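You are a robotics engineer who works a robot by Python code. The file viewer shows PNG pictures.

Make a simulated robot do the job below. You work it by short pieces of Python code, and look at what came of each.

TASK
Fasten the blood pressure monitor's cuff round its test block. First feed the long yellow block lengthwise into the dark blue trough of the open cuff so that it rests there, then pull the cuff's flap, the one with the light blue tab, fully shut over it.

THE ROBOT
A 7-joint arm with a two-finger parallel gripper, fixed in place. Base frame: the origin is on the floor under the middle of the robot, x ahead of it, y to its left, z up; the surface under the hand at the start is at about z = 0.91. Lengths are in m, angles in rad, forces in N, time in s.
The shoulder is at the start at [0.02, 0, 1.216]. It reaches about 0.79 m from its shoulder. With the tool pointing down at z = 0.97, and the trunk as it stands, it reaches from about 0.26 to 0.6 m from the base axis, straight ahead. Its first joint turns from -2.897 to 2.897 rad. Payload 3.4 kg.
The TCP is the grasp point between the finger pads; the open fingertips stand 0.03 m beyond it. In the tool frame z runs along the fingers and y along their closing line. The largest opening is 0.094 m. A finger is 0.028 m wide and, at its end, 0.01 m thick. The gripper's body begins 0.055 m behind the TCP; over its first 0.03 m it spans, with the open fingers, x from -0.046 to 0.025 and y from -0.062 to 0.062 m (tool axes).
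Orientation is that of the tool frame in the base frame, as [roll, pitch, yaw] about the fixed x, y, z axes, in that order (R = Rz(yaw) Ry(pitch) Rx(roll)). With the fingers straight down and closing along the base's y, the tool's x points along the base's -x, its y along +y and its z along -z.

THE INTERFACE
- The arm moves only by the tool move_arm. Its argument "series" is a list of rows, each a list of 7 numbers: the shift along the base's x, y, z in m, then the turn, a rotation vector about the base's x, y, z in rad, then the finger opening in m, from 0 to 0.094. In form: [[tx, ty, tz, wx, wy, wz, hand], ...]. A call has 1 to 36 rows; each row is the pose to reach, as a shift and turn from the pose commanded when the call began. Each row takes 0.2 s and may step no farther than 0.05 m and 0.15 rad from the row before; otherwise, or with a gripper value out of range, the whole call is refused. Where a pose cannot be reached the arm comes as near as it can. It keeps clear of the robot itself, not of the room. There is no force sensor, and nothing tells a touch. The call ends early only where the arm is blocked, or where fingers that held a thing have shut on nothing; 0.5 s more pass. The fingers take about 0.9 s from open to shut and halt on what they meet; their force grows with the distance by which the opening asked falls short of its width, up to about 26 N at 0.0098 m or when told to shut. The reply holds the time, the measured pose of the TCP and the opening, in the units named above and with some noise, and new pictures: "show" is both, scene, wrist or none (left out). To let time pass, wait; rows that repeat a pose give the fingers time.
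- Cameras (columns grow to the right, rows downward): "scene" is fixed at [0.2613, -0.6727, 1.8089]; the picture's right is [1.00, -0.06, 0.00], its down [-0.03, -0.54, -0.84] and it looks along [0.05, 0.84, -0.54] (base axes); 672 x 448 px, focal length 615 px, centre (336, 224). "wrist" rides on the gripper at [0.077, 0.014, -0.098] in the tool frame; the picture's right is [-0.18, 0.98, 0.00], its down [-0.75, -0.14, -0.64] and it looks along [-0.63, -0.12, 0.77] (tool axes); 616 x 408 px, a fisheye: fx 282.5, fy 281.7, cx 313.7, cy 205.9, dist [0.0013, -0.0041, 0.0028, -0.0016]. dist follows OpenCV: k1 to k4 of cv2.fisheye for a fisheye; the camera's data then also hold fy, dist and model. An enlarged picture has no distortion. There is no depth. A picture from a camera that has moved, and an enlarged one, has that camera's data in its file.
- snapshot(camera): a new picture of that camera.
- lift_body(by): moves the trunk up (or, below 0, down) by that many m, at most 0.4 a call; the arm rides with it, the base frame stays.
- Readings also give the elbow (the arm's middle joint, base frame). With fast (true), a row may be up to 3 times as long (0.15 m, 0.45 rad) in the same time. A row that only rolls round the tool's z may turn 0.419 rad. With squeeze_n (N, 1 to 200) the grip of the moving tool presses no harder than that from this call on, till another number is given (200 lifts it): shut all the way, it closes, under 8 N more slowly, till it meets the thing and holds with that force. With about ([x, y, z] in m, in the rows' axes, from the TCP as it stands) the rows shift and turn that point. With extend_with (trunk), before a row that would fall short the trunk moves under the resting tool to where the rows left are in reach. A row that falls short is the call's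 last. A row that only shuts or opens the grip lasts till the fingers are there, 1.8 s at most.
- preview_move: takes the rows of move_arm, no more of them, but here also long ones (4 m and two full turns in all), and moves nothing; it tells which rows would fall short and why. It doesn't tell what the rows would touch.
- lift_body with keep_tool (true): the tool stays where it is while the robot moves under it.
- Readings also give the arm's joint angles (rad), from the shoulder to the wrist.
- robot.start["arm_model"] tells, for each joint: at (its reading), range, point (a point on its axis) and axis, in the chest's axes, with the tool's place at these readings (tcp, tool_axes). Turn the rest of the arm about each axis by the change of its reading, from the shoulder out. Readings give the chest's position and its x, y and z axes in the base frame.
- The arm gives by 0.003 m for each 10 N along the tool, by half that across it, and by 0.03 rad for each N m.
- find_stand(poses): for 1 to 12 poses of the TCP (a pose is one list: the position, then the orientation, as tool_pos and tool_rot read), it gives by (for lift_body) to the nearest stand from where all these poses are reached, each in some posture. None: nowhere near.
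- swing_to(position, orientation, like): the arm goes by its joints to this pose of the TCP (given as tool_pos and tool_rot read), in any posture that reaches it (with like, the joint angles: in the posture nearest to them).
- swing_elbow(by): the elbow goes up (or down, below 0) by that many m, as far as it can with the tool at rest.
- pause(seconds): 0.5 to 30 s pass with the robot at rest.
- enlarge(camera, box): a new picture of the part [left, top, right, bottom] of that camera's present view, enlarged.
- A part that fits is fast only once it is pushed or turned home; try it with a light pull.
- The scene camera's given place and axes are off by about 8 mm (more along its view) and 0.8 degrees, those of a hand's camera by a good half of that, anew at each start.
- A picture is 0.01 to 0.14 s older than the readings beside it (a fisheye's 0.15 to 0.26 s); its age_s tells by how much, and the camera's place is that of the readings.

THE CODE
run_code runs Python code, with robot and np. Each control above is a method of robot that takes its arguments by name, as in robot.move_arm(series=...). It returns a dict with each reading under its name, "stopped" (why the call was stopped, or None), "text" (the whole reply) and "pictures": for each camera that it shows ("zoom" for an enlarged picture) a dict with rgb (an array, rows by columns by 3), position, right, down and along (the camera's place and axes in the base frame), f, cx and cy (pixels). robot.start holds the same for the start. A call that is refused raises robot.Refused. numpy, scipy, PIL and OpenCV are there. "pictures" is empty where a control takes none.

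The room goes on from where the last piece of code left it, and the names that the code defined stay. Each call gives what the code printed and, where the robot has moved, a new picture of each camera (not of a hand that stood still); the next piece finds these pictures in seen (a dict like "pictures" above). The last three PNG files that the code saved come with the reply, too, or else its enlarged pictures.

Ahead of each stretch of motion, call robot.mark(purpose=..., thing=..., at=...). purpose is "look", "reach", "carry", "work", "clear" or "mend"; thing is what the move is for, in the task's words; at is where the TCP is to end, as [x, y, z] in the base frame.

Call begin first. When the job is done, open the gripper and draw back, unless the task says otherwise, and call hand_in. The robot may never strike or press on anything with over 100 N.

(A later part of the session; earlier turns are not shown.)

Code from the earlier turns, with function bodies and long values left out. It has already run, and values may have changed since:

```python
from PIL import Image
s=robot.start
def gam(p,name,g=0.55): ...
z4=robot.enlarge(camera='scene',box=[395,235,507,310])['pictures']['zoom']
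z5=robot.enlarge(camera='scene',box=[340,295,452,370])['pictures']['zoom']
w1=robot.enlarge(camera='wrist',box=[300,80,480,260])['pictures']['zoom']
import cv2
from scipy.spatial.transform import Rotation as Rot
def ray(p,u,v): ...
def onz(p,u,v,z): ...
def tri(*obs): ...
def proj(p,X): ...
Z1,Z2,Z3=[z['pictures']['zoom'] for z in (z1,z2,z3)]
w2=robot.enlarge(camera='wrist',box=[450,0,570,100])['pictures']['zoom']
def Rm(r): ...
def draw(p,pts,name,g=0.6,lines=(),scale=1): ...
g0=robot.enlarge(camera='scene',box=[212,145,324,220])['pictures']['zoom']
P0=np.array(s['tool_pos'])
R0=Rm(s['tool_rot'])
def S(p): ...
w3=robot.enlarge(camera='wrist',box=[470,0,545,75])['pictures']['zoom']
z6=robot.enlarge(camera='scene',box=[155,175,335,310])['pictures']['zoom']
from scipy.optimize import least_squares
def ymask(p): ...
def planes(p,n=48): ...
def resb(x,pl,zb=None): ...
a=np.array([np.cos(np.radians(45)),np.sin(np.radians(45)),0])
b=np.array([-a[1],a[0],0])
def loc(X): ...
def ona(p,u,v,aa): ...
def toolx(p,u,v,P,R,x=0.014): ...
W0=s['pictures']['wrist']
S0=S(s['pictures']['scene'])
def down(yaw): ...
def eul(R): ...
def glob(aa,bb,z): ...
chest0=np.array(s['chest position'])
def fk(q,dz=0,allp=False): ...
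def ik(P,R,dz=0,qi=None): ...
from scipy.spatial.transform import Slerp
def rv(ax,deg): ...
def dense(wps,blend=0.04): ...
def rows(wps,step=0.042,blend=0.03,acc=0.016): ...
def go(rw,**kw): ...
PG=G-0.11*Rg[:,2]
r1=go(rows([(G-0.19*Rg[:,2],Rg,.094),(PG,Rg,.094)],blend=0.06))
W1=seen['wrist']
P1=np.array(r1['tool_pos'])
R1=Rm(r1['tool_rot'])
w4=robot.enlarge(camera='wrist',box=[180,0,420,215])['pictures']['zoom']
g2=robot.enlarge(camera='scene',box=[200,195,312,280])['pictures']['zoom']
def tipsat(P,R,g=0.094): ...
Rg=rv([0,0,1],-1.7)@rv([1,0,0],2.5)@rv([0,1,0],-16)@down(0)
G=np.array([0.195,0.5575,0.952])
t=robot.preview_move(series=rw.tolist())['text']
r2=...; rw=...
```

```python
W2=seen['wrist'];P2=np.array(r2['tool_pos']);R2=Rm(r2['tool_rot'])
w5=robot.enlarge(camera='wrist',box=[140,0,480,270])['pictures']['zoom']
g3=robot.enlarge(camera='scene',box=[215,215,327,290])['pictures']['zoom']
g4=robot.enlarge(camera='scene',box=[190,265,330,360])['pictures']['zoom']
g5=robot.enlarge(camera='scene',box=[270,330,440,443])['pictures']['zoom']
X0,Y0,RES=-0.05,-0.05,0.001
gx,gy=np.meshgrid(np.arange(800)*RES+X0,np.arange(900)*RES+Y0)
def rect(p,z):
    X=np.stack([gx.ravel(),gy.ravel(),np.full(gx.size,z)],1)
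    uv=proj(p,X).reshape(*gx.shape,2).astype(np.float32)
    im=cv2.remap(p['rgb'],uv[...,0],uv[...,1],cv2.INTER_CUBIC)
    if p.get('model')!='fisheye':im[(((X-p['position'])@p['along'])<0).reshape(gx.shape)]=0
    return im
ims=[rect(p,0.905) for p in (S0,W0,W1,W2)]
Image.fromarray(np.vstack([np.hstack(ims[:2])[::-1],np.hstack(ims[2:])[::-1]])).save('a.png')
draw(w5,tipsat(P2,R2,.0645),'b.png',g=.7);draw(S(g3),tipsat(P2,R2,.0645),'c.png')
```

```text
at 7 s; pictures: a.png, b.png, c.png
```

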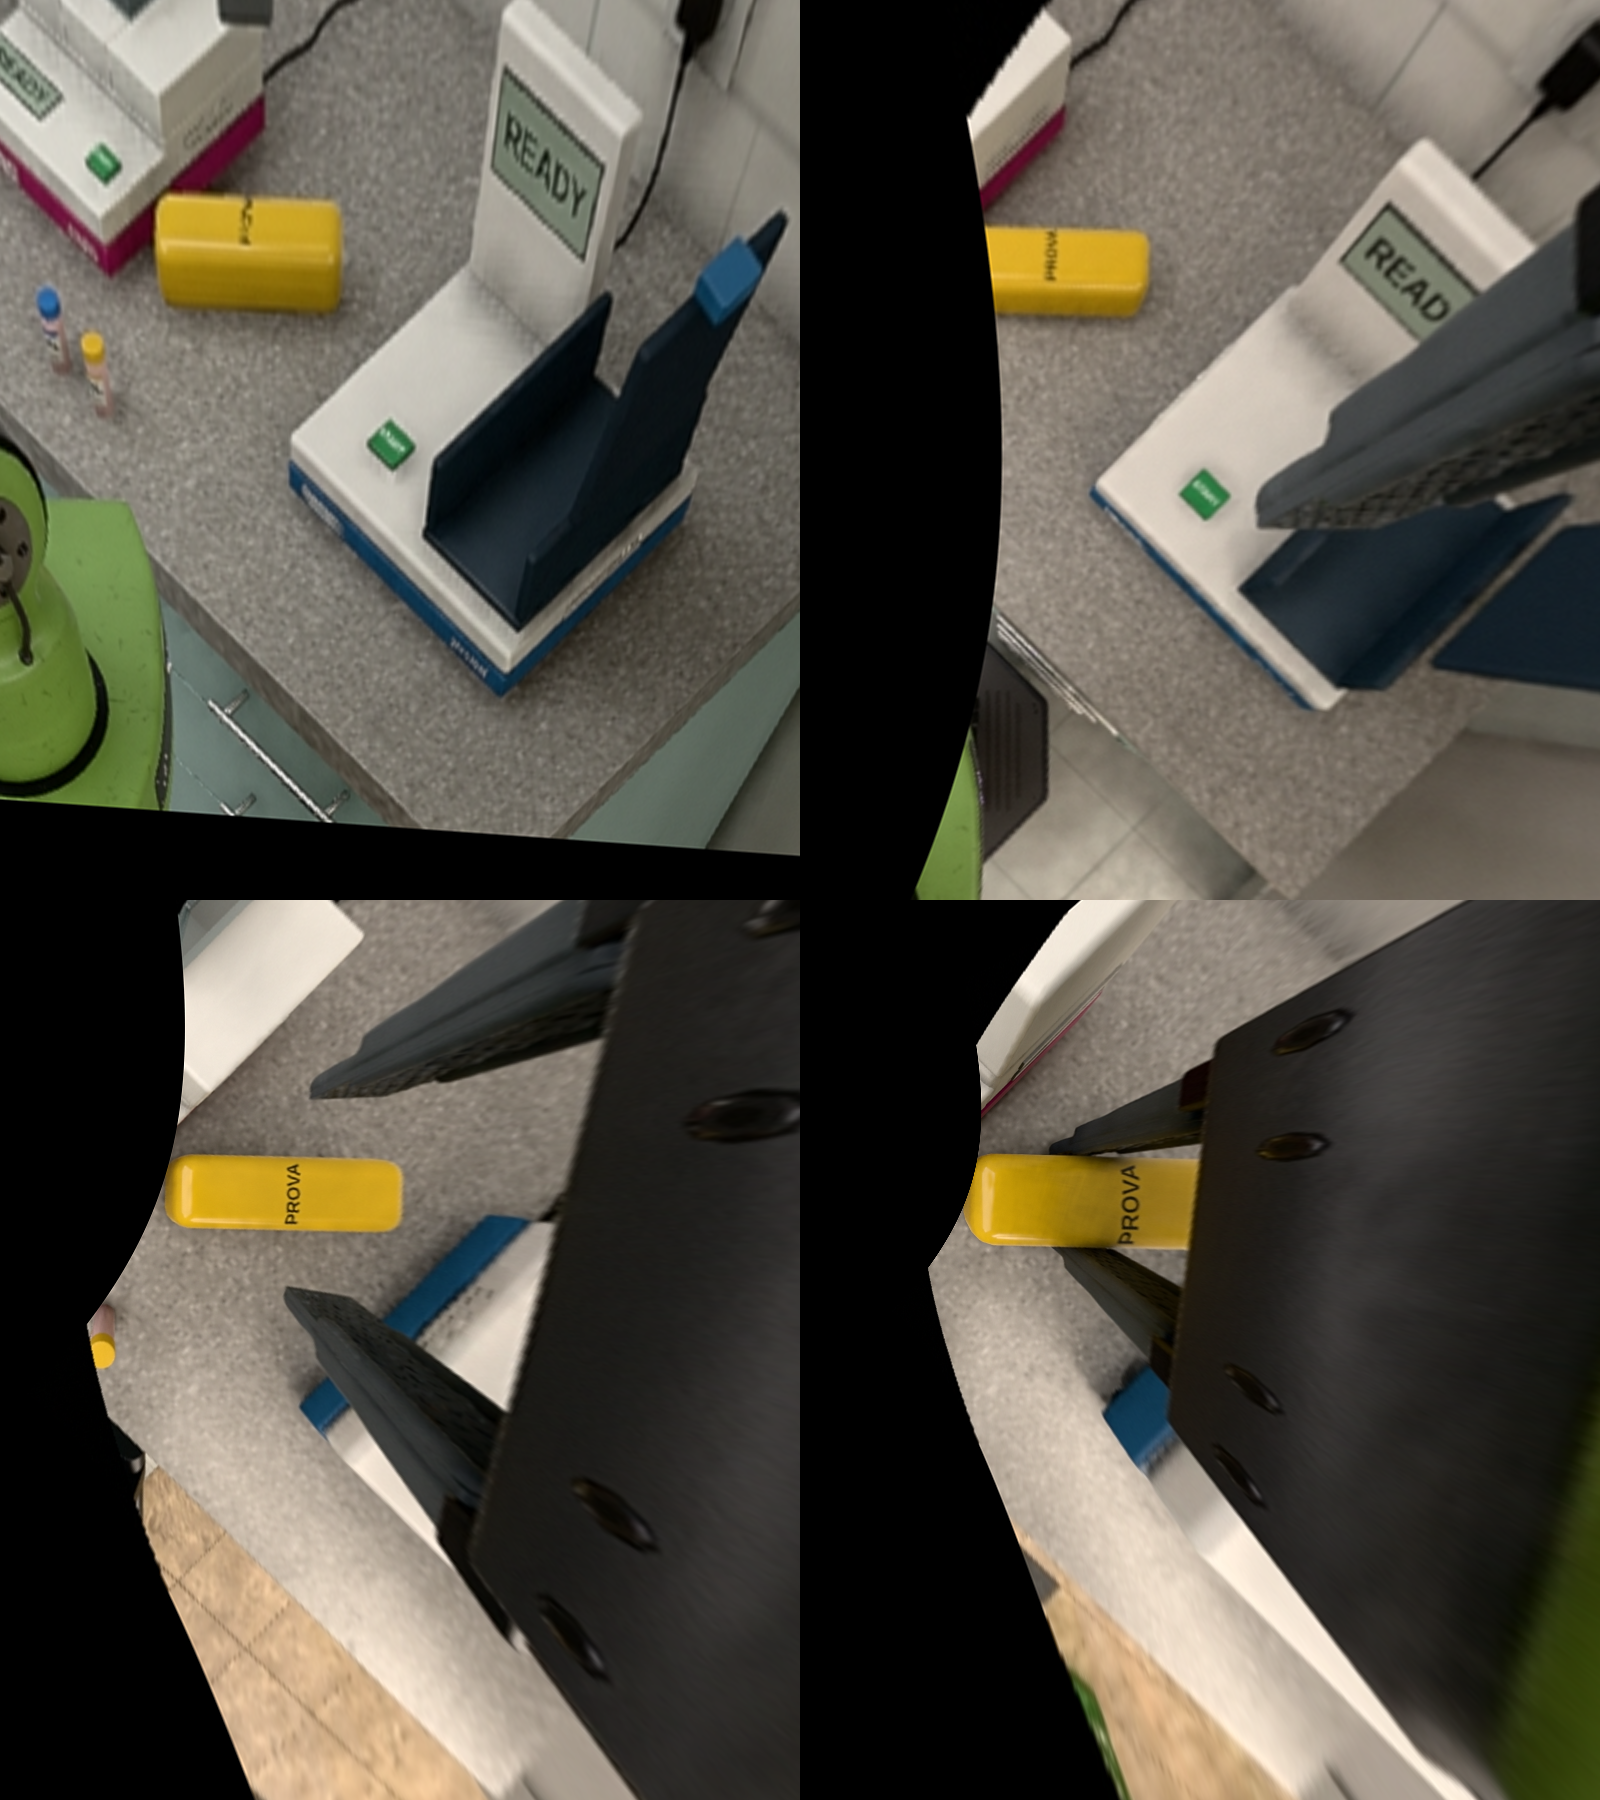

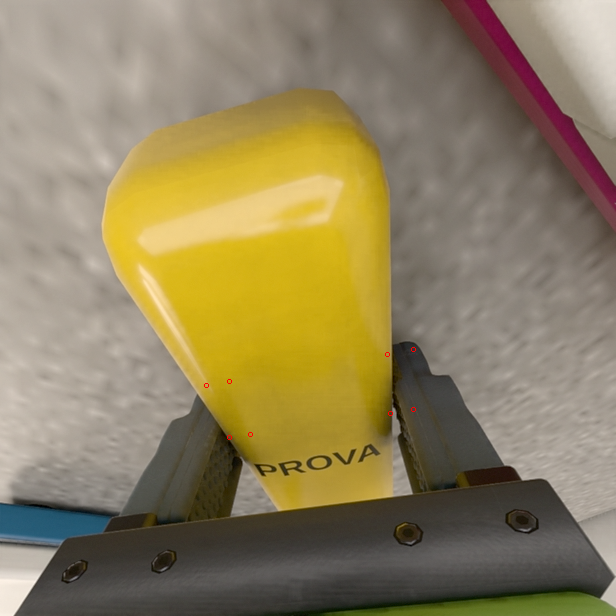

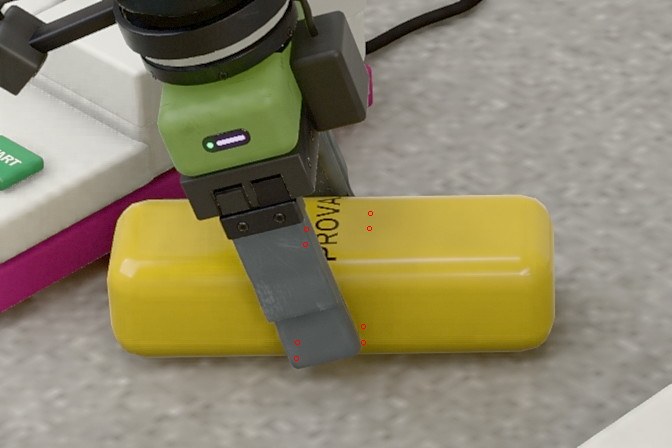

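```python
def hp(im):
    g=cv2.cvtColor(im,cv2.COLOR_RGB2GRAY).astype(np.float32)
    return cv2.GaussianBlur(g,(0,0),1.5)-cv2.GaussianBlur(g,(0,0),5)
def cmask(im):
    h=cv2.cvtColor(cv2.GaussianBlur(im,(0,0),2),cv2.COLOR_RGB2HSV)
    return (h[...,1]<60)&(h[...,2]>85)&(h[...,2]<185)&((h[...,0]<35)|(h[...,0]>170))
def match(pa,pb,z=0.908,hw=22,sr=12,th=0.55):
    A,B=rect(pa,z),rect(pb,z);ma,mb=cmask(A),cmask(B);A,B=hp(A),hp(B);out=[]
    for y in range(40,860,22):
        for x in range(40,760,22):
            X=np.array([X0+x*RES,Y0+y*RES,z]);l=loc(X)
            if not(-.14<l[0]<.43 and l[1]>-.11):continue
            sl=np.s_[y-hw:y+hw+1,x-hw:x+hw+1]
            if not(ma[sl].all() and mb[sl].all()):continue
            c=cv2.matchTemplate(B[y-hw-sr:y+hw+sr+1,x-hw-sr:x+hw+sr+1],A[sl],cv2.TM_CCOEFF_NORMED)
            j,i=np.unravel_index(c.argmax(),c.shape)
            if c.max()<th or min(i,j)==0 or max(i,j)==2*sr:continue
            dx=i-sr+0.5*(c[j,i-1]-c[j,i+1])/(c[j,i-1]-2*c[j,i]+c[j,i+1]);dy=j-sr+0.5*(c[j-1,i]-c[j+1,i])/(c[j-1,i]-2*c[j,i]+c[j+1,i])
            out.append(np.r_[proj(pa,X)[0],proj(pb,X+[dx*RES,dy*RES,0])[0],dx,dy,c.max()])
    return np.array(out)
Sraw=s['pictures']['scene']
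views={'S0':(Sraw,None),'Z1':(Z1,None),'z6':(z6,None),'g4':(g4,None),'g5':(g5,None),'W0':(W0,0),'w1':(w1,0),'w2':(w2,0),'W1':(W1,1),'w4':(w4,1),'W2':(W2,2)}
TP=[(P0,R0),(P1,R1),(P2,R2)]
def V0(k):p,i=views[k];return S(p) if i is None else p
M=[]
for ka,kb in [('S0','W0'),('Z1','W0'),('g4','W0'),('g5','W0'),('z6','w2'),('g5','w1'),('g4','W1'),('z6','W1'),('Z1','W1'),('g4','W2'),('w2','W1'),('W0','W1'),('W1','W2'),('w2','W2')]:
    m=match(V0(ka),V0(kb))
    if len(m):M.append((ka,kb,m));print(ka,kb,len(m),np.median(m[:,4:],0),m[:,4:6].std(0))
```

```text
S0 W0 152 [-2.5629  0.2514  0.9482] [1.2498 4.2122]
Z1 W0 115 [-3.596  6.599  0.949] [1.1185 4.5003]
g4 W0 26 [-3.0385  0.9646  0.9679] [0.4825 1.221 ]
g5 W0 53 [-1.4836 -0.6171  0.9548] [0.3849 0.4069]
z6 w2 45 [-3.6854  8.946   0.975 ] [0.5426 2.3457]
g5 w1 12 [-0.5104  0.4144  0.9651] [0.1997 0.2661]
g4 W1 23 [-0.7681  2.9814  0.966 ] [0.3339 0.7824]
z6 W1 15 [-0.7659  3.2298  0.9642] [0.5004 1.9557]
Z1 W1 19 [-0.4733  3.0071  0.9523] [0.7084 2.5479]
g4 W2 3 [-1.9532  4.498   0.9298] [0.021  0.1368]
w2 W1 14 [1.2994 1.2055 0.9515] [0.6106 0.2152]
W0 W1 32 [1.79   2.3941 0.9446] [0.6499 0.4959]
W1 W2 11 [-1.1498 -0.6368  0.9704] [0.4885 1.1532]
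w2 W2 29 [-0.1957  0.1437  0.9478] [0.7611 0.5069]
at 7 s; pictures: none, as the robot has not moved
```

```python
def cor(p,i,x):
    q=dict(p)
    if i is None:
        C=Rot.from_rotvec(x[0:3]).as_matrix();T=x[3:6]
    else:
        if isinstance(i,int):
            R=TP[i][1];n=x[14+6*i:20+6*i]
        else:R=i;n=np.zeros(6)
        C=Rot.from_rotvec(R@x[6:9]+n[:3]).as_matrix();T=R@x[9:12]+n[3:]
    for k in('right','down','along'):q[k]=C@np.array(p[k])
    q['position']=np.array(p['position'])+T;return q
def norm(p,uv):
    uv=np.atleast_2d(np.array(uv,float))
    if p.get('model')=='fisheye':
        xy=np.stack([(uv[:,0]-p['cx'])/p['f'],(uv[:,1]-p['cy'])/p['fy']],1);td=np.linalg.norm(xy,axis=1);th=td.copy();k=p['dist']
        for _ in range(20):th=td/(1+k[0]*th**2+k[1]*th**4+k[2]*th**6+k[3]*th**8)
        return np.c_[xy/td[:,None]*np.sin(th)[:,None],np.cos(th)]
    return np.c_[(uv-[p['cx'],p['cy']])/p['f'],np.ones(len(uv))]
def hit(p,n,z):
    d=n@np.array([p['right'],p['down'],p['along']]);return p['position']+d*((z-p['position'][2])/d[:,2])[:,None]
tipobs=[(g0,0,[0,-.056,0],(349,406)),(g2,1,[0,-.056,0],(327,279)),(g2,1,[0,.047,0],(341,134)),(g3,2,[0,-.0413,0],(327,363))]
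def solveBA():
    MN=[(ka,kb,norm(views[ka][0],m[:,:2]),norm(views[kb][0],m[:,2:4])) for ka,kb,m in M]
    sig=np.r_[[.009]*3,[.006]*3,[.005]*3,[.003]*3,.02,.002,np.tile([.0012]*3+[.0004]*3,len(TP))]
    def res(x):
        r=[x/sig];V={k:cor(*v,x) for k,v in views.items()}
        for ka,kb,na,nb in MN:r.append(((hit(V[ka],na,.91+x[12])-hit(V[kb],nb,.91+x[12]))[:,:2]/.001).ravel())
        for p,i,t,uv in tipobs:r.append((proj(cor(p,None,x),TP[i][0]+TP[i][1]@(np.array(t)+[0,0,.03+x[13]]))[0]-uv)/3)
        return np.concatenate(r)
    f=least_squares(res,np.zeros(len(sig)),x_scale=sig,loss='soft_l1');sd=np.sqrt(np.diag(np.linalg.inv(f.jac.T@f.jac)))
    print(f.x[:14],'\n',sd[:14],'\n',f.x[14:],np.std(f.fun),f.fun[-2*len(tipobs):]);return f.x
XB=solveBA()
def S(p):return cor(p,None,XB)
def Wc(p,i):return cor(p,i,XB)
c1=Wc(w1,0)
for n,o1,o2 in [('start',(Z3,80,234),(349,100)),('floor FL',(z5,58,215),(210,174)),('floor FR',(z5,367,395),(91,316)),('wall R front top',(z5,368,255),(103,356)),('wall L front top',(z5,78,90),(222,222)),('wall R back top',(z4,405,305),(323,486)),('flap low',(z5,468,182),(135,405))]:
    X,e=tri((S(o1[0]),*o1[1:]),(c1,*o2));print(n,X,loc(X),e)
pl=planes(S(Z2),96)+planes(Wc(w3,0),96)+planes(Wc(w4,1),96)
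f=least_squares(resb,[.2,.55,.93,0,.18,.05,.05,.01],args=(pl,),loss='soft_l1',f_scale=.001);print(f.x,np.std(f.fun));BLK=f.x
for uv in [(297,184),(318,179),(355,180),(385,212),(408,248),(452,250),(485,290),(530,350),(616,455)]:print(uv,toolx(c1,*uv,P0,R0))
for uv in [(218,152),(206,154),(190,182),(176,189),(160,215),(143,256)]:print(uv,toolx(Wc(W0,0),*uv,P0,R0))
```

```text
[ 0.0133 -0.0127 -0.0083  0.0022 -0.01   -0.0037 -0.0007 -0.0042  0.0007
 -0.0009  0.0035 -0.0016 -0.0006 -0.    ] 
 [0.0006 0.001  0.0018 0.002  0.0031 0.0024 0.0013 0.0015 0.002  0.0011
 0.003  0.0021 0.0021 0.0017] 
 [ 0.0004 -0.0012  0.0002 -0.0001  0.0002  0.0001  0.0005  0.0012 -0.0008
 -0.0001  0.     -0.0004 -0.0009 -0.0001  0.0005  0.0003 -0.0002  0.0003] 0.5837686093838 [-0.6037 -0.0079  0.0439 -0.6273  0.74   -0.172   0.613   0.2354]
start [0.3389 0.3439 0.9631] [0.0447 0.2097 0.9631] [0.0002, 0.0002]
floor FL [0.3683 0.2581 0.9663] [0.0048 0.1283 0.9663] [0.0002, 0.0002]
floor FR [0.4593 0.1679 0.9655] [0.0054 0.0001 0.9655] [0.0003, 0.0003]
wall R front top [0.4572 0.1734 1.0206] [0.0078 0.0055 1.0206] [0.0003, 0.0003]
wall L front top [0.3738 0.2555 1.0231] [0.0069 0.1225 1.0231] [0.0003, 0.0003]
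wall R back top [0.6114 0.325  1.0183] [0.2241 0.0037 1.0183] [0.0004, 0.0004]
flap low [0.4911 0.1898 1.0348] [ 0.0433 -0.0068  1.0348] [0.0006, 0.0006]
[ 0.2025  0.5618  0.9339 -0.0291  0.1794  0.0592  0.05    0.0135] 0.0005240851991121988
(297, 184) [0.014  0.0509 0.0286]
(318, 179) [0.014  0.0544 0.0291]
(355, 180) [0.014  0.0596 0.0263]
(385, 212) [0.014  0.0603 0.0138]
(408, 248) [0.014  0.0596 0.0023]
(452, 250) [ 0.014   0.0646 -0.0002]
(485, 290) [ 0.014   0.0644 -0.011 ]
(530, 350) [ 0.014   0.0638 -0.0243]
(616, 455) [ 0.014   0.0636 -0.0423]
(218, 152) [ 0.014  -0.0443  0.0287]
(206, 154) [ 0.014  -0.0521  0.0297]
(190, 182) [ 0.014  -0.0519  0.0033]
(176, 189) [ 0.014  -0.0586 -0.0004]
(160, 215) [ 0.014  -0.0594 -0.0186]
(143, 256) [ 0.014  -0.057  -0.0419]
at 7 s; pictures: none, as the robot has not moved
```

```python
sym=[((w1,0,297,184),(W0,0,218,152),.014),((w1,0,408,248),(W0,0,190,182),.014),((w1,0,452,250),(W0,0,176,189),.014),((w5,2,74,571),(w5,2,521,521),.025),((w5,2,164,561),(w5,2,408,534),.025),((w5,2,171,421),(w5,2,450,376),.014)]
def symres(x):return [[toolx(cor(p,i,x),u,v,*TP[i],x=xx) for p,i,u,v in (A,B)] for A,B,xx in sym]
def solveBA():
    MN=[(ka,kb,norm(views[ka][0],m[:,:2]),norm(views[kb][0],m[:,2:4])) for ka,kb,m in M]
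    sig=np.r_[[.009]*3,[.006]*3,[.005]*3,[.003]*3,.02,.002,np.tile([.0012]*3+[.0004]*3,len(TP))]
    def res(x):
        r=[x/sig,[(A[1]+B[1])/.001 for A,B in symres(x)]];V={k:cor(*v,x) for k,v in views.items()}
        for ka,kb,na,nb in MN:r.append(((hit(V[ka],na,.91+x[12])-hit(V[kb],nb,.91+x[12]))[:,:2]/.001).ravel())
        for p,i,t,uv in tipobs:r.append((proj(cor(p,None,x),TP[i][0]+TP[i][1]@(np.array(t)+[0,0,.03+x[13]]))[0]-uv)/3)
        return np.concatenate(r)
    f=least_squares(res,np.zeros(len(sig)),x_scale=sig,loss='soft_l1');sd=np.sqrt(np.diag(np.linalg.inv(f.jac.T@f.jac)))
    print(f.x[:14],'\n',sd[:14],'\n',f.x[14:],np.std(f.fun),f.fun[-2*len(tipobs):]);return f.x
XB=solveBA();print(np.array(symres(XB)))
c1=Wc(w1,0)
for n,o1,o2 in [('start',(Z3,80,234),(349,100)),('floor FL',(z5,58,215),(210,174)),('floor FR',(z5,367,395),(91,316)),('wall R front top',(z5,368,255),(103,356)),('wall L front top',(z5,78,90),(222,222)),('wall R back top',(z4,405,305),(323,486)),('flap low',(z5,468,182),(135,405))]:
    X,e=tri((S(o1[0]),*o1[1:]),(c1,*o2));print(n,X,loc(X),e)
pl=planes(S(Z2),96)+planes(Wc(w3,0),96)+planes(Wc(w4,1),96)
f=least_squares(resb,[.2,.55,.93,0,.18,.05,.05,.01],args=(pl,),loss='soft_l1',f_scale=.001);print(f.x,np.std(f.fun));BLK=f.x
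cs=[onz(S(Z1),*uv,0.91+XB[12]) for uv in [(117,281),(353,424),(502,293)]];print(cs)
for d in(cs[0]-cs[1],cs[2]-cs[1]):print(np.degrees(np.arctan2(d[1],d[0])),np.linalg.norm(d))
```

```text
[ 0.0133 -0.0125 -0.0077  0.0032 -0.0133 -0.0025 -0.0007 -0.004   0.0001
 -0.0016 -0.0001 -0.0032  0.001   0.0007] 
 [0.0006 0.0009 0.0019 0.002  0.0012 0.0022 0.0012 0.0014 0.002  0.001
 0.0005 0.0019 0.0019 0.0018] 
 [ 0.0003 -0.0008  0.0002 -0.0002  0.0002  0.0001  0.0005  0.001  -0.0008
 -0.0001  0.     -0.0002 -0.0008 -0.0002  0.0005  0.0003 -0.0002  0.0003] 0.5858356112819992 [-0.9653  0.0199  0.2959 -0.8343  1.0094 -0.2415  0.8224 -0.1117]
[[[ 0.014   0.0471  0.026 ]
  [ 0.014  -0.0473  0.026 ]]

 [[ 0.014   0.0557 -0.0001]
  [ 0.014  -0.0547  0.0008]]

 [[ 0.014   0.0607 -0.0025]
  [ 0.014  -0.0614 -0.0029]]

 [[ 0.025  -0.0396 -0.0665]
  [ 0.025   0.0397 -0.0664]]

 [[ 0.025  -0.0216 -0.0665]
  [ 0.025   0.0219 -0.0665]]

 [[ 0.014  -0.0479 -0.0011]
  [ 0.014   0.0479 -0.0012]]]
start [0.3391 0.3404 0.9647] [0.0424 0.2071 0.9647] [0.0002, 0.0002]
floor FL [0.3686 0.2546 0.9678] [0.0025 0.1256 0.9678] [0.0002, 0.0002]
floor FR [0.4596 0.1645 0.967 ] [ 0.0031 -0.0025  0.967 ] [0.0003, 0.0003]
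wall R front top [0.4575 0.17   1.0221] [0.0056 0.0029 1.0221] [0.0003, 0.0003]
wall L front top [0.3741 0.252  1.0246] [0.0046 0.1199 1.0246] [0.0003, 0.0003]
wall R back top [0.6116 0.3217 1.0198] [0.2218 0.0012 1.0198] [0.0004, 0.0004]
flap low [0.4913 0.1864 1.0363] [ 0.0411 -0.0094  1.0363] [0.0006, 0.0006]
[ 0.2026  0.5582  0.9355 -0.0286  0.1794  0.0592  0.0499  0.0135] 0.0005305462390403995
[array([0.2421, 0.3566, 0.911 ]), array([0.4546, 0.1477, 0.911 ]), array([0.6351, 0.3152, 0.911 ])]
135.50215520108046 0.29800102335182116
42.855330863196656 0.24622180161979046
at 7 s; pictures: none, as the robot has not moved
```

```python
from scipy.ndimage import map_coordinates
def edge(p,A,B,n=30,w=6):
    g=cv2.GaussianBlur(cv2.cvtColor(p['rgb'],cv2.COLOR_RGB2GRAY).astype(np.float32),(0,0),0.8)
    A,B=np.array(A,float),np.array(B,float);d=(B-A)/np.linalg.norm(B-A);N=np.array([-d[1],d[0]]);t=np.arange(-w,w,.1);out=[]
    for c in np.linspace(A,B,n):
        q=c+t[:,None]*N;v=map_coordinates(g,[q[:,1],q[:,0]],order=3,mode='nearest');out.append(q[np.abs(np.gradient(v)).argmax()])
    return np.array(out)
def head(p,A,B,z):
    X=hit(p,norm(p,edge(p,A,B)),z);m=X.mean(0);u,sv,vt=np.linalg.svd(X-m);print(round(np.degrees(np.arctan2(vt[0,1],vt[0,0]))%90,2),m,loc(m),sv[1]/5.5)
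head(S(z5),(70,240),(355,406),.961);head(S(z5),(378,403),(660,146),.961);head(S(Z3),(148,238),(325,105),1.024)
head(c1,(96,307),(204,179),.968);head(c1,(110,369),(310,486),1.022);head(c1,(145,403),(285,481),1.036)
head(S(Z1),(122,285),(348,421),.911);head(S(Z1),(360,419),(498,296),.911);head(S(z4),(225,235),(310,166),1.16)
```

```text
45.0 [0.415  0.2067 0.961 ] [0.0015 0.0589 0.961 ] 2.6392603928751044e-05
45.06 [0.5221 0.2253 0.961 ] [ 0.0904 -0.0037  0.961 ] 3.984048324637832e-05
45.12 [0.445  0.3293 1.024 ] [0.1094 0.1244 1.024 ] 8.279301152522289e-05
45.11 [0.4089 0.2105 0.968 ] [-0.0001  0.0659  0.968 ] 2.293550656516964e-05
45.15 [0.5364 0.2388 1.022 ] [ 0.1101 -0.0043  1.022 ] 4.4646378553329626e-05
45.09 [0.537  0.2396 1.036 ] [ 0.111  -0.0041  1.036 ] 5.249716232134877e-05
45.21 [0.353  0.2471 0.911 ] [-0.0138  0.1313  0.911 ] 0.0034600540886323074
43.82 [0.5431 0.2286 0.911 ] [ 0.1076 -0.0161  0.911 ] 0.0034813857616279686
45.03 [0.5214 0.1953 1.16  ] [ 0.0686 -0.0244  1.16  ] 1.999046912725934e-05
at 7 s; pictures: none, as the robot has not moved
```

```python
import itertools
def boxl(f,r0,r1,r2):
    c=list(itertools.product(r0,r1,r2));L=[]
    for i,j in itertools.combinations(range(8),2):
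        if bin(i^j).count('1')==1:L.append((f(*c[i]),f(*c[j])))
    return L
def flapf(th,hb=-.004,hz=1.034):
    e=rv(a,th)@b;n=rv(a,th)@np.array([0,0,1.])
    return lambda aa,r,h:glob(aa,hb,hz)+r*e+h*n
L=boxl(glob,(.001,.225),(-.004,.1255),(.961,.969))+boxl(glob,(.001,.225),(-.004,.008),(.969,1.026))+boxl(glob,(.001,.225),(.1135,.1255),(.969,1.026))
LF=boxl(flapf(99),(.037,.189),(0,.13),(0,.011))+boxl(flapf(99),(.093,.133),(.13,.142),(0,.03))
draw(S(z5),[],'a.png',lines=L+LF,scale=2,g=.5);draw(S(z4),[],'b.png',lines=L+LF,scale=2,g=.5);draw(c1,[],'c.png',lines=L+LF,scale=2,g=.5)
```

```text
at 7 s; pictures: a.png, b.png, c.png
```

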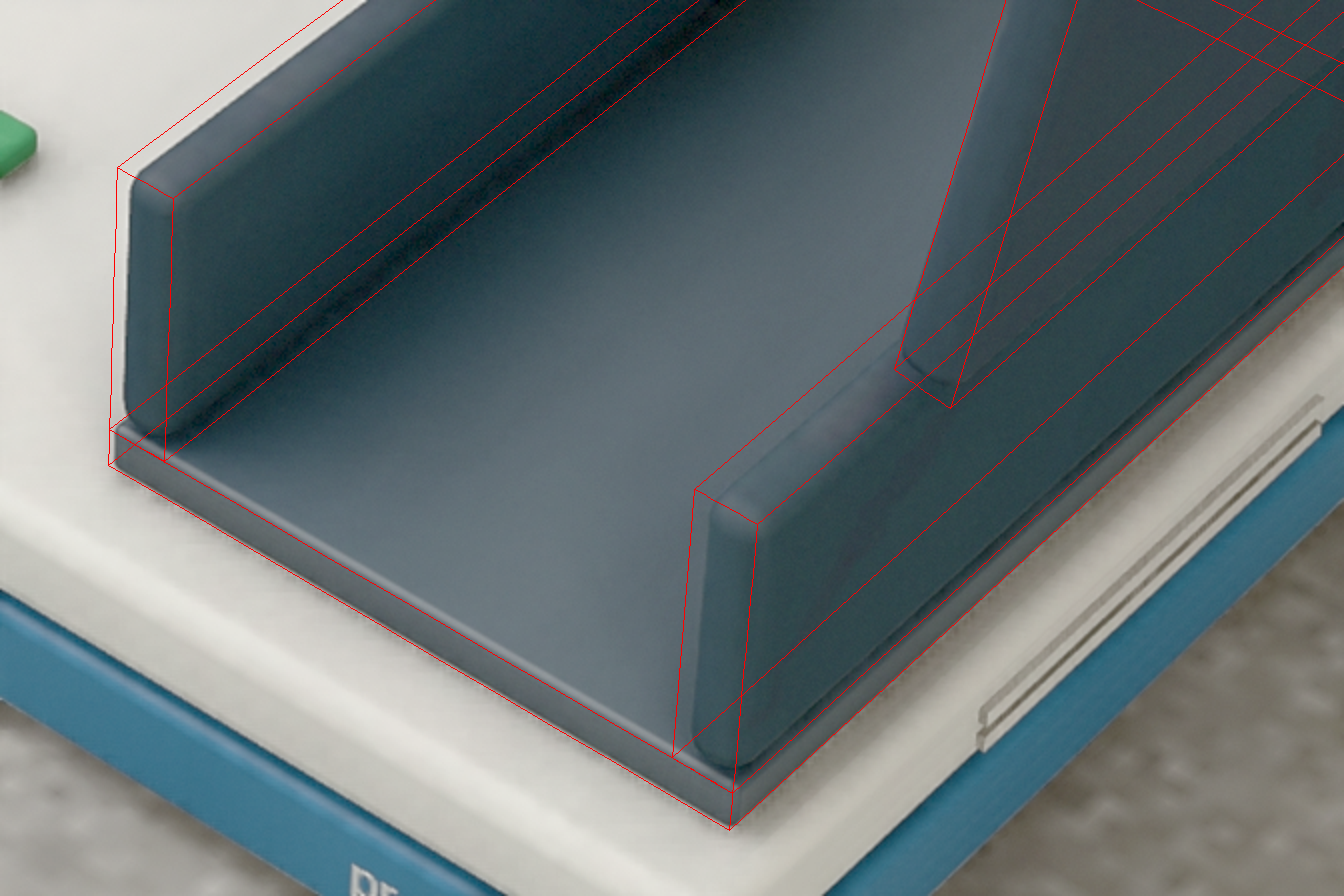

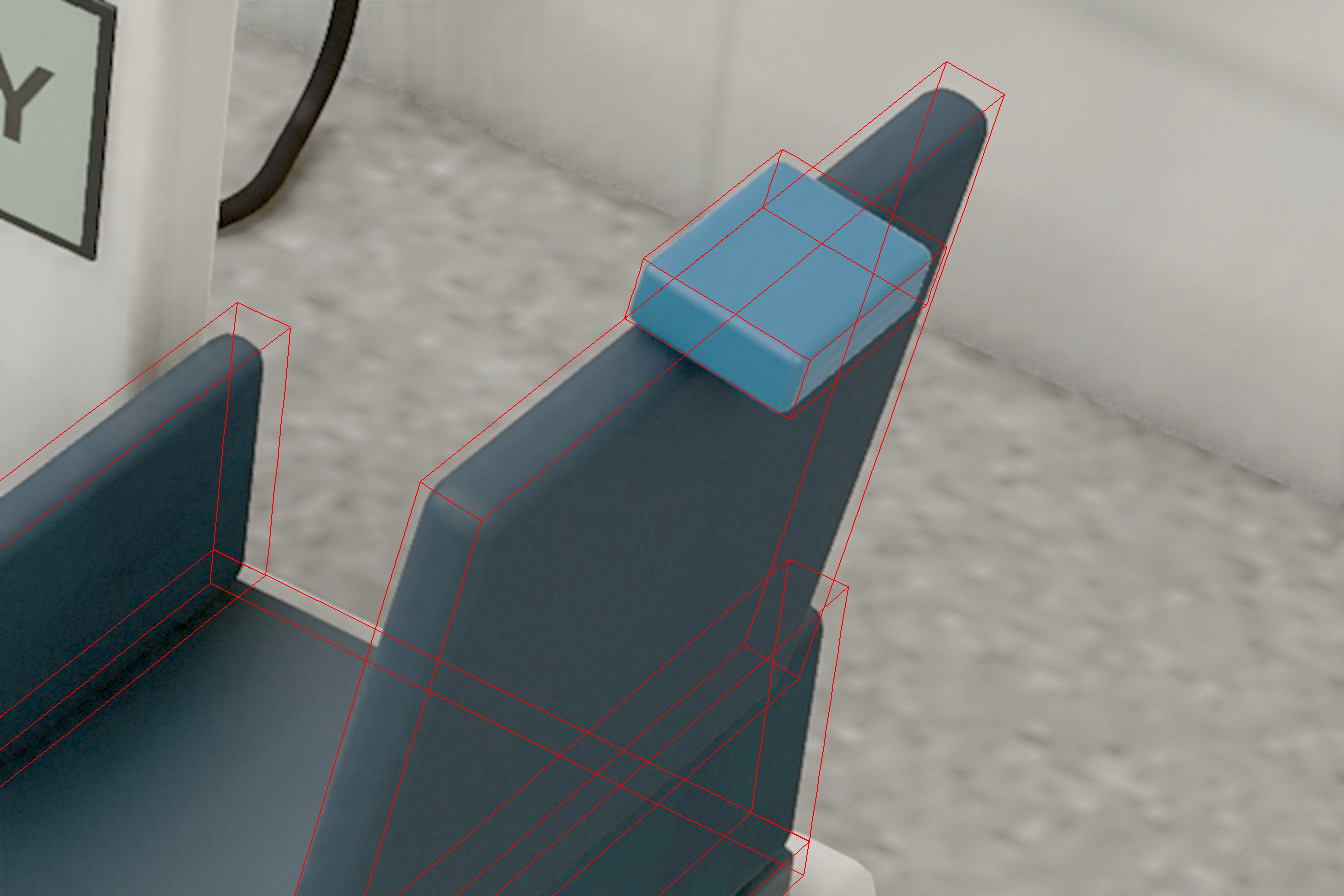

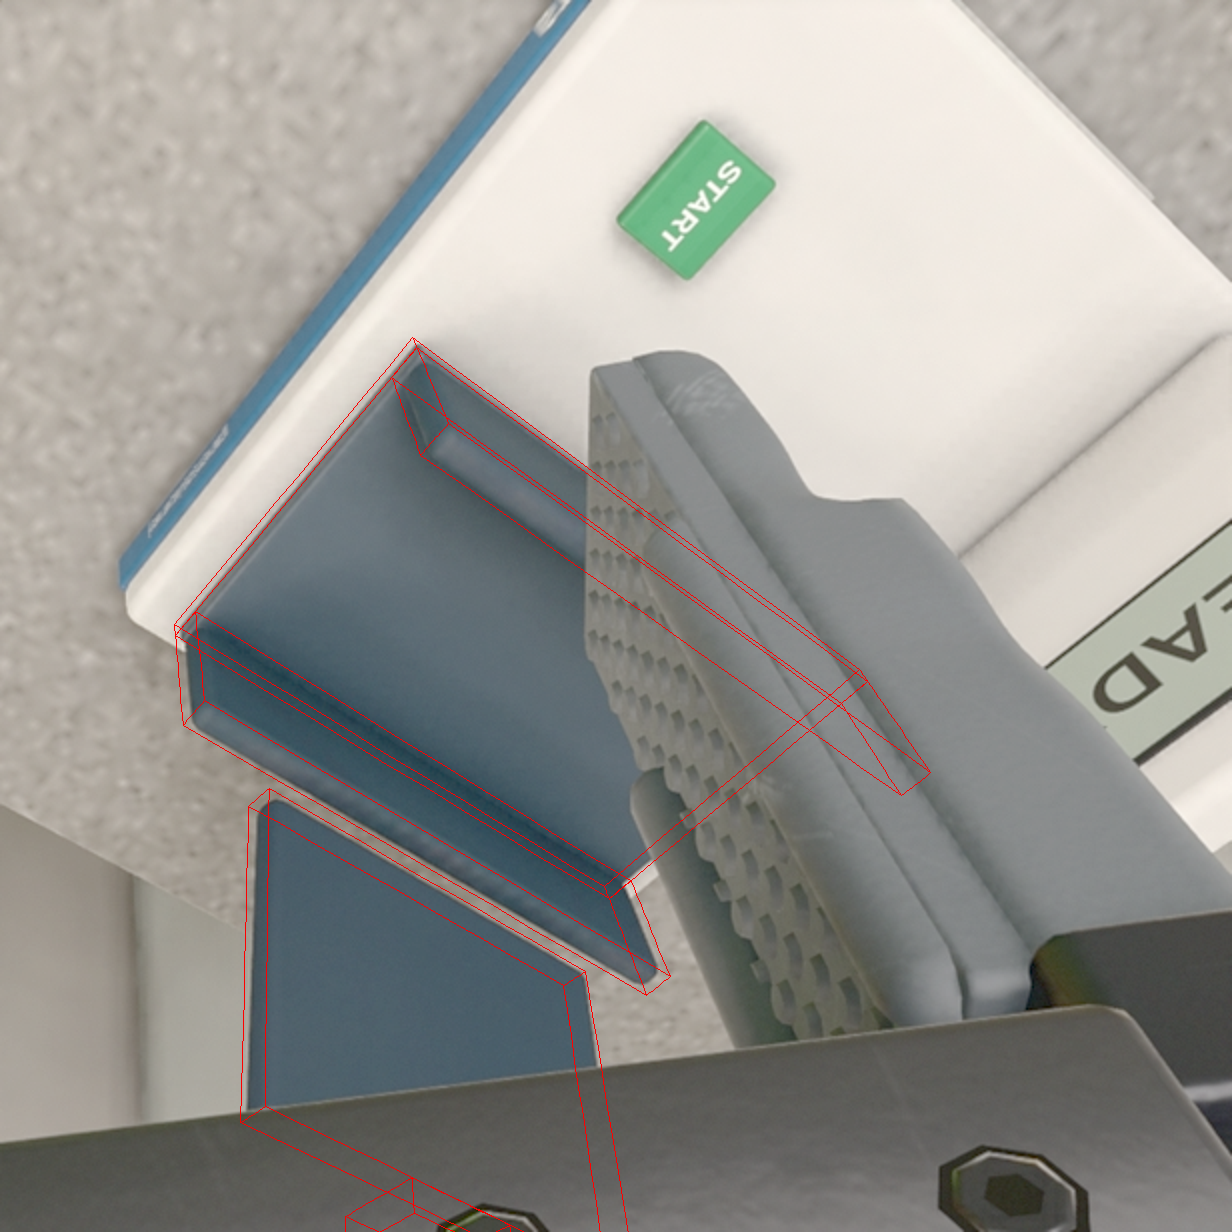

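```python
Rp=rv([0,0,1],45.08)@rv([0,1,0],-16)@down(0)
def mid(Ra,Rb,t):return Slerp([0,1],Rot.from_matrix([Ra,Rb]))(t).as_matrix()
PF=glob(-.125,.0607,1.022)
rw=rows([(G+[-.004,-.012,.085],Rg,0),(glob(-.115,.24,1.055),mid(Rg,Rp,.75),0),(PF,Rp,0)],blend=.045)
t=robot.preview_move(series=rw.tolist())['text'];print(len(rw),t)
if 'every row' in t:
    robot.mark(purpose='carry',thing='long yellow block',at=glob(.105,.0607,1.01).tolist())
    r3=go(rw)
```

```text
16 every row is in reach
clock: 10.9
tool_pos: [0.325, 0.1159, 1.0227]
tool_rot: [3.139, 0.283, -2.358]
opening: 0.0645
joint angles: [-0.199, 0.564, 0.052, 2.429, -0.12, -0.093, -0.541]
elbow: [0.2166, 0.0412, 1.471]
joints allow a turn about the tool's z of: [3.491, -2.443]
trunk travel left (down, up): [-0.335, 0.051]
chest position: [0.0026, 0.0022, 1.2149]
chest axes: [[1.0, 0.0, -0.0015], [0.0, 1.0, -0.0011], [0.0015, 0.0011, 1.0]]
stopped None err [ 0.0007 -0.0026  0.0007] [ 0.0044 -0.0009 -0.0025]
at 11 s; pictures: scene, wrist
```

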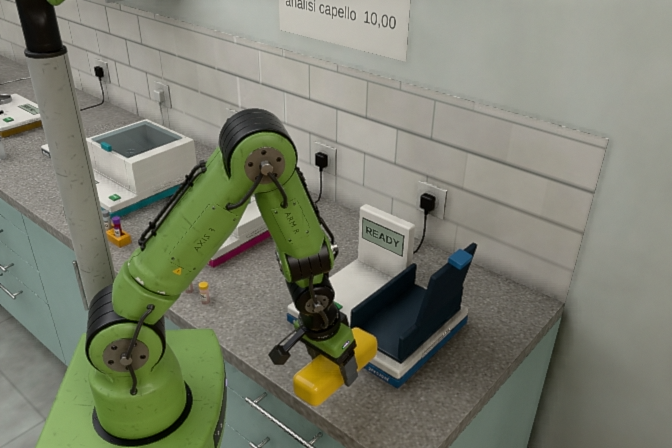

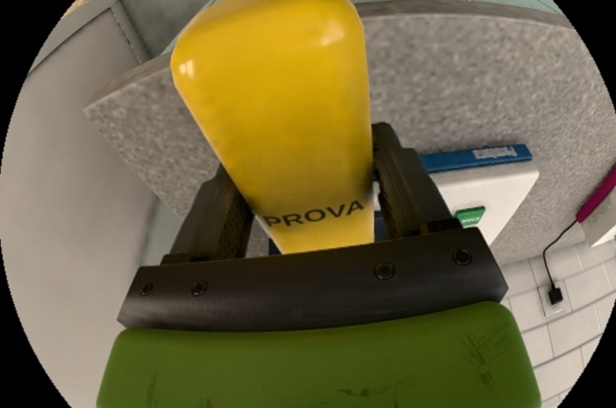

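```python
sn=robot.snapshot(camera='wrist');print(sn['text'])
W3=sn['pictures']['wrist']
def tp_from_cam(p):
    Rc=np.array([p['right'],p['down'],p['along']]).T;Rc0=np.array([W0['right'],W0['down'],W0['along']]).T
    R=Rot.from_matrix(Rc@Rc0.T@R0).as_matrix();return p['position']-R@R0.T@(W0['position']-P0),R
P3,R3=tp_from_cam(W3);print(P3,loc(P3),r3['tool_pos'])
TP.append((P3,R3));XB=np.r_[XB,np.zeros(6)]
g6=robot.enlarge(camera='scene',box=[265,300,430,410])['pictures']['zoom']
w6=robot.enlarge(camera='wrist',box=[140,0,480,270])['pictures']['zoom']
w7=robot.enlarge(camera='wrist',box=[350,100,550,270])['pictures']['zoom']
views['W3']=(W3,3)
def V0(k):return cor(*views[k],XB)
for ka,kb in[('g5','W3'),('g4','W3'),('W0','W3')]:
    m=match(V0(ka),V0(kb),z=.911)
    if len(m):M.append((ka,kb,m));print(ka,kb,len(m),np.median(m[:,4:],0),m[:,4:6].std(0))
XB=solveBA();c1=Wc(w1,0)
for n,o1,o2 in [('start',(Z3,80,234),(349,100)),('floor FL',(z5,58,215),(210,174)),('floor FR',(z5,367,395),(91,316))]:
    X,e=tri((S(o1[0]),*o1[1:]),(c1,*o2));print(n,X,loc(X),e)
Bt=R2.T@(BLK[:3]-P2);Bt[1]=0;BRt=(rv([0,1,0],-16)@down(0)).T
def blkf(P,R):return lambda x,y,z:P+R@(Bt+BRt@np.array([x,y,z]))
LB=boxl(blkf(P3,R3),(-.09,.09),(-.03,.03),(-.025,.025));print('block',loc(blkf(P3,R3)(0,0,-.025)))
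draw(S(g6),tipsat(P3,R3,.0645),'a.png',lines=L+LB,scale=2);draw(Wc(w6,3),[],'b.png',lines=L+LB);draw(Wc(w7,3),[glob(.0424,.2071,.9647)],'c.png',lines=L)
```

```text
taken
[0.3252 0.1135 1.0235] [-0.1279  0.0565  1.0235] [0.325, 0.1159, 1.0227]
g5 W3 17 [ 1.963  -3.0943  0.9867] [0.1415 0.2062]
g4 W3 43 [ 1.7935 -3.4945  0.9656] [0.2979 0.3573]
W0 W3 96 [ 1.9087 -5.8101  0.9043] [0.5905 2.6157]
[ 0.0124 -0.0128 -0.0053  0.0072 -0.0151 -0.0004 -0.0003 -0.0066 -0.0021
 -0.0021 -0.0002 -0.0022  0.      0.0013] 
 [0.0006 0.0009 0.0019 0.0023 0.0013 0.0022 0.001  0.0012 0.002  0.0009
 0.0005 0.002  0.002  0.0019] 
 [ 0.0002 -0.0007  0.0003 -0.0001 -0.0001  0.0005  0.0007  0.0028 -0.0006
 -0.0001 -0.0001 -0.0002 -0.0012  0.0004  0.0004  0.0003 -0.0004  0.0001
  0.0013 -0.0007  0.0001 -0.0009  0.0014 -0.0002] 0.568465819989122 [-3.7081  0.7074 -0.4367 -1.0533  0.4811 -0.4054 -0.0371 -0.4556]
start [0.341  0.3404 0.9638] [0.0437 0.2057 0.9638] [0.0003, 0.0003]
floor FL [0.3707 0.2546 0.9669] [0.004  0.1241 0.9669] [0.0003, 0.0003]
floor FR [0.4622 0.1645 0.9662] [ 0.005  -0.0043  0.9662] [0.0004, 0.0004]
block [-0.1193  0.0566  0.9823]
at 11 s; pictures: a.png, b.png, c.png
```

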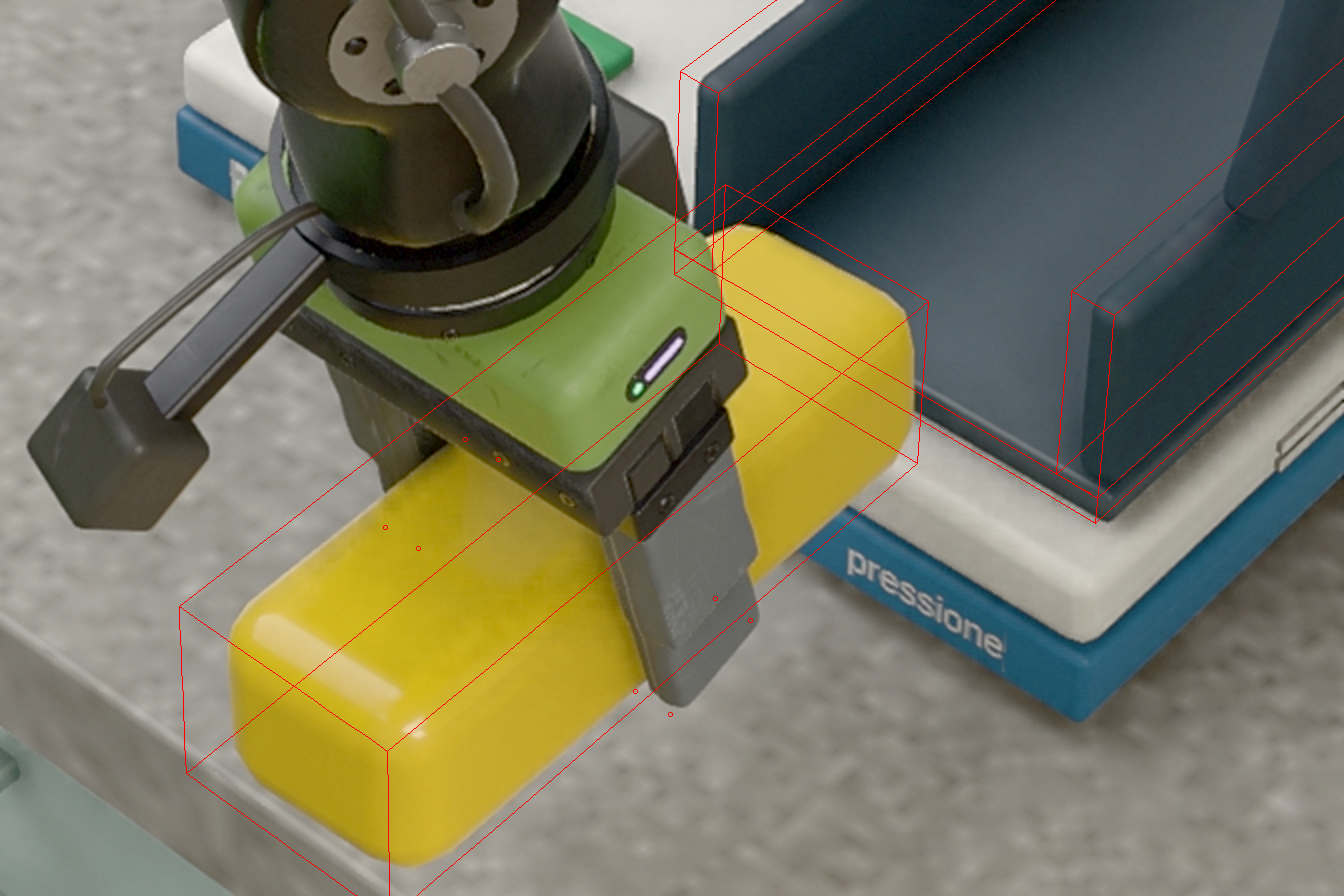

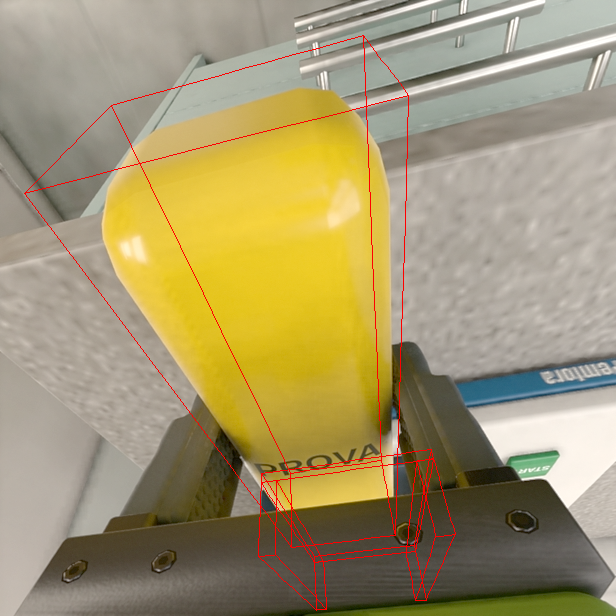

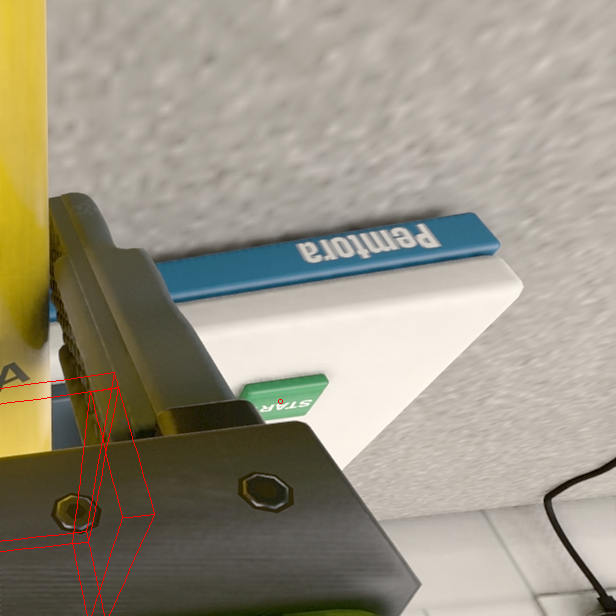

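```python
for r,p in[(s,W0),(r1,W1),(r2,W2),(r3,seen['wrist']),(r3,W3),(r3,w6),(r3,w7)]:
    R=Rm(r['tool_rot']);print(p['position'],R.T@(p['position']-np.array(r['tool_pos'])),R.T@p['right'],R.T@p['along'])
for r in(s,r1,r2,r3):
    p,R=fk(np.array(r['joint angles']));C=np.array(r['chest axes']).T;print(C@(p-chest0)+r['chest position'],r['tool_pos'])
print(sn.keys())
```

```text
[0.1529 0.1841 1.4618] [ 0.0745  0.0147 -0.0975] [-0.1842  0.9829 -0.0012] [-0.6309 -0.1173  0.7669]
[0.0647 0.5674 1.1205] [ 0.0754  0.0147 -0.0973] [-0.183   0.9831 -0.0001] [-0.6306 -0.1172  0.7672]
[0.0938 0.572  1.0256] [ 0.0768  0.0161 -0.0981] [-0.1838  0.983  -0.0008] [-0.6323 -0.1177  0.7657]
[0.2451 0.0542 1.0965] [ 0.0756  0.0129 -0.0988] [-0.1842  0.9829 -0.0002] [-0.6297 -0.1178  0.7679]
[0.2451 0.0542 1.0965] [ 0.0756  0.0129 -0.0988] [-0.1842  0.9829 -0.0002] [-0.6297 -0.1178  0.7679]
[0.2451 0.0542 1.0965] [ 0.0756  0.0129 -0.0988] [-0.1842  0.9829 -0.0002] [-0.6297 -0.1178  0.7679]
[0.2451 0.0542 1.0965] [ 0.0756  0.0129 -0.0988] [-0.1842  0.9829 -0.0002] [-0.6297 -0.1178  0.7679]
[0.2277 0.1678 1.3642] [0.2273, 0.1692, 1.3643]
[0.1617 0.5537 1.0478] [0.1636, 0.5568, 1.0465]
[0.1928 0.5553 0.9535] [0.1941, 0.5561, 0.9516]
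[0.3252 0.1156 1.024 ] [0.325, 0.1159, 1.0227]
dict_keys(['stopped', 'text', 'taken', 'pictures'])
at 11 s; pictures: none, as the robot has not moved
```

```python
robot.mark(purpose='carry',thing='long yellow block',at=glob(.105,.0607,1.01).tolist())
r4=go(rows([(glob(-.03,.0617,1.019),Rp,0)],step=.03,acc=.012))
print(loc(np.array(r4['tool_pos'])))
P4=np.array(r4['tool_pos']);R4=Rm(r4['tool_rot'])
w8=robot.enlarge(camera='wrist',box=[120,40,500,290])['pictures']['zoom']
g7=robot.enlarge(camera='scene',box=[310,280,445,370])['pictures']['zoom']
draw(Wc(w8,R4),[],'a.png',lines=L,scale=2);draw(S(g7),tipsat(P4,R4,.0645),'b.png',scale=2)
```

```text
clock: 13.1
tool_pos: [0.3911, 0.1832, 1.02]
tool_rot: [3.14, 0.282, -2.361]
opening: 0.0645
joint angles: [-0.326, 0.689, 0.094, 2.073, -0.049, 0.119, -0.379]
elbow: [0.2362, 0.0776, 1.4404]
joints allow a turn about the tool's z of: [3.316, -2.618]
trunk travel left (down, up): [-0.335, 0.051]
chest position: [0.0028, 0.0026, 1.2149]
chest axes: [[1.0, 0.0, -0.0017], [0.0, 1.0, -0.0014], [0.0017, 0.0014, 1.0]]
stopped None err [ 0.0003 -0.0032  0.001 ] [ 0.003  -0.0009 -0.0058]
[-0.032   0.0592  1.02  ]
at 13 s; pictures: scene, wrist, a.png, b.png
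```

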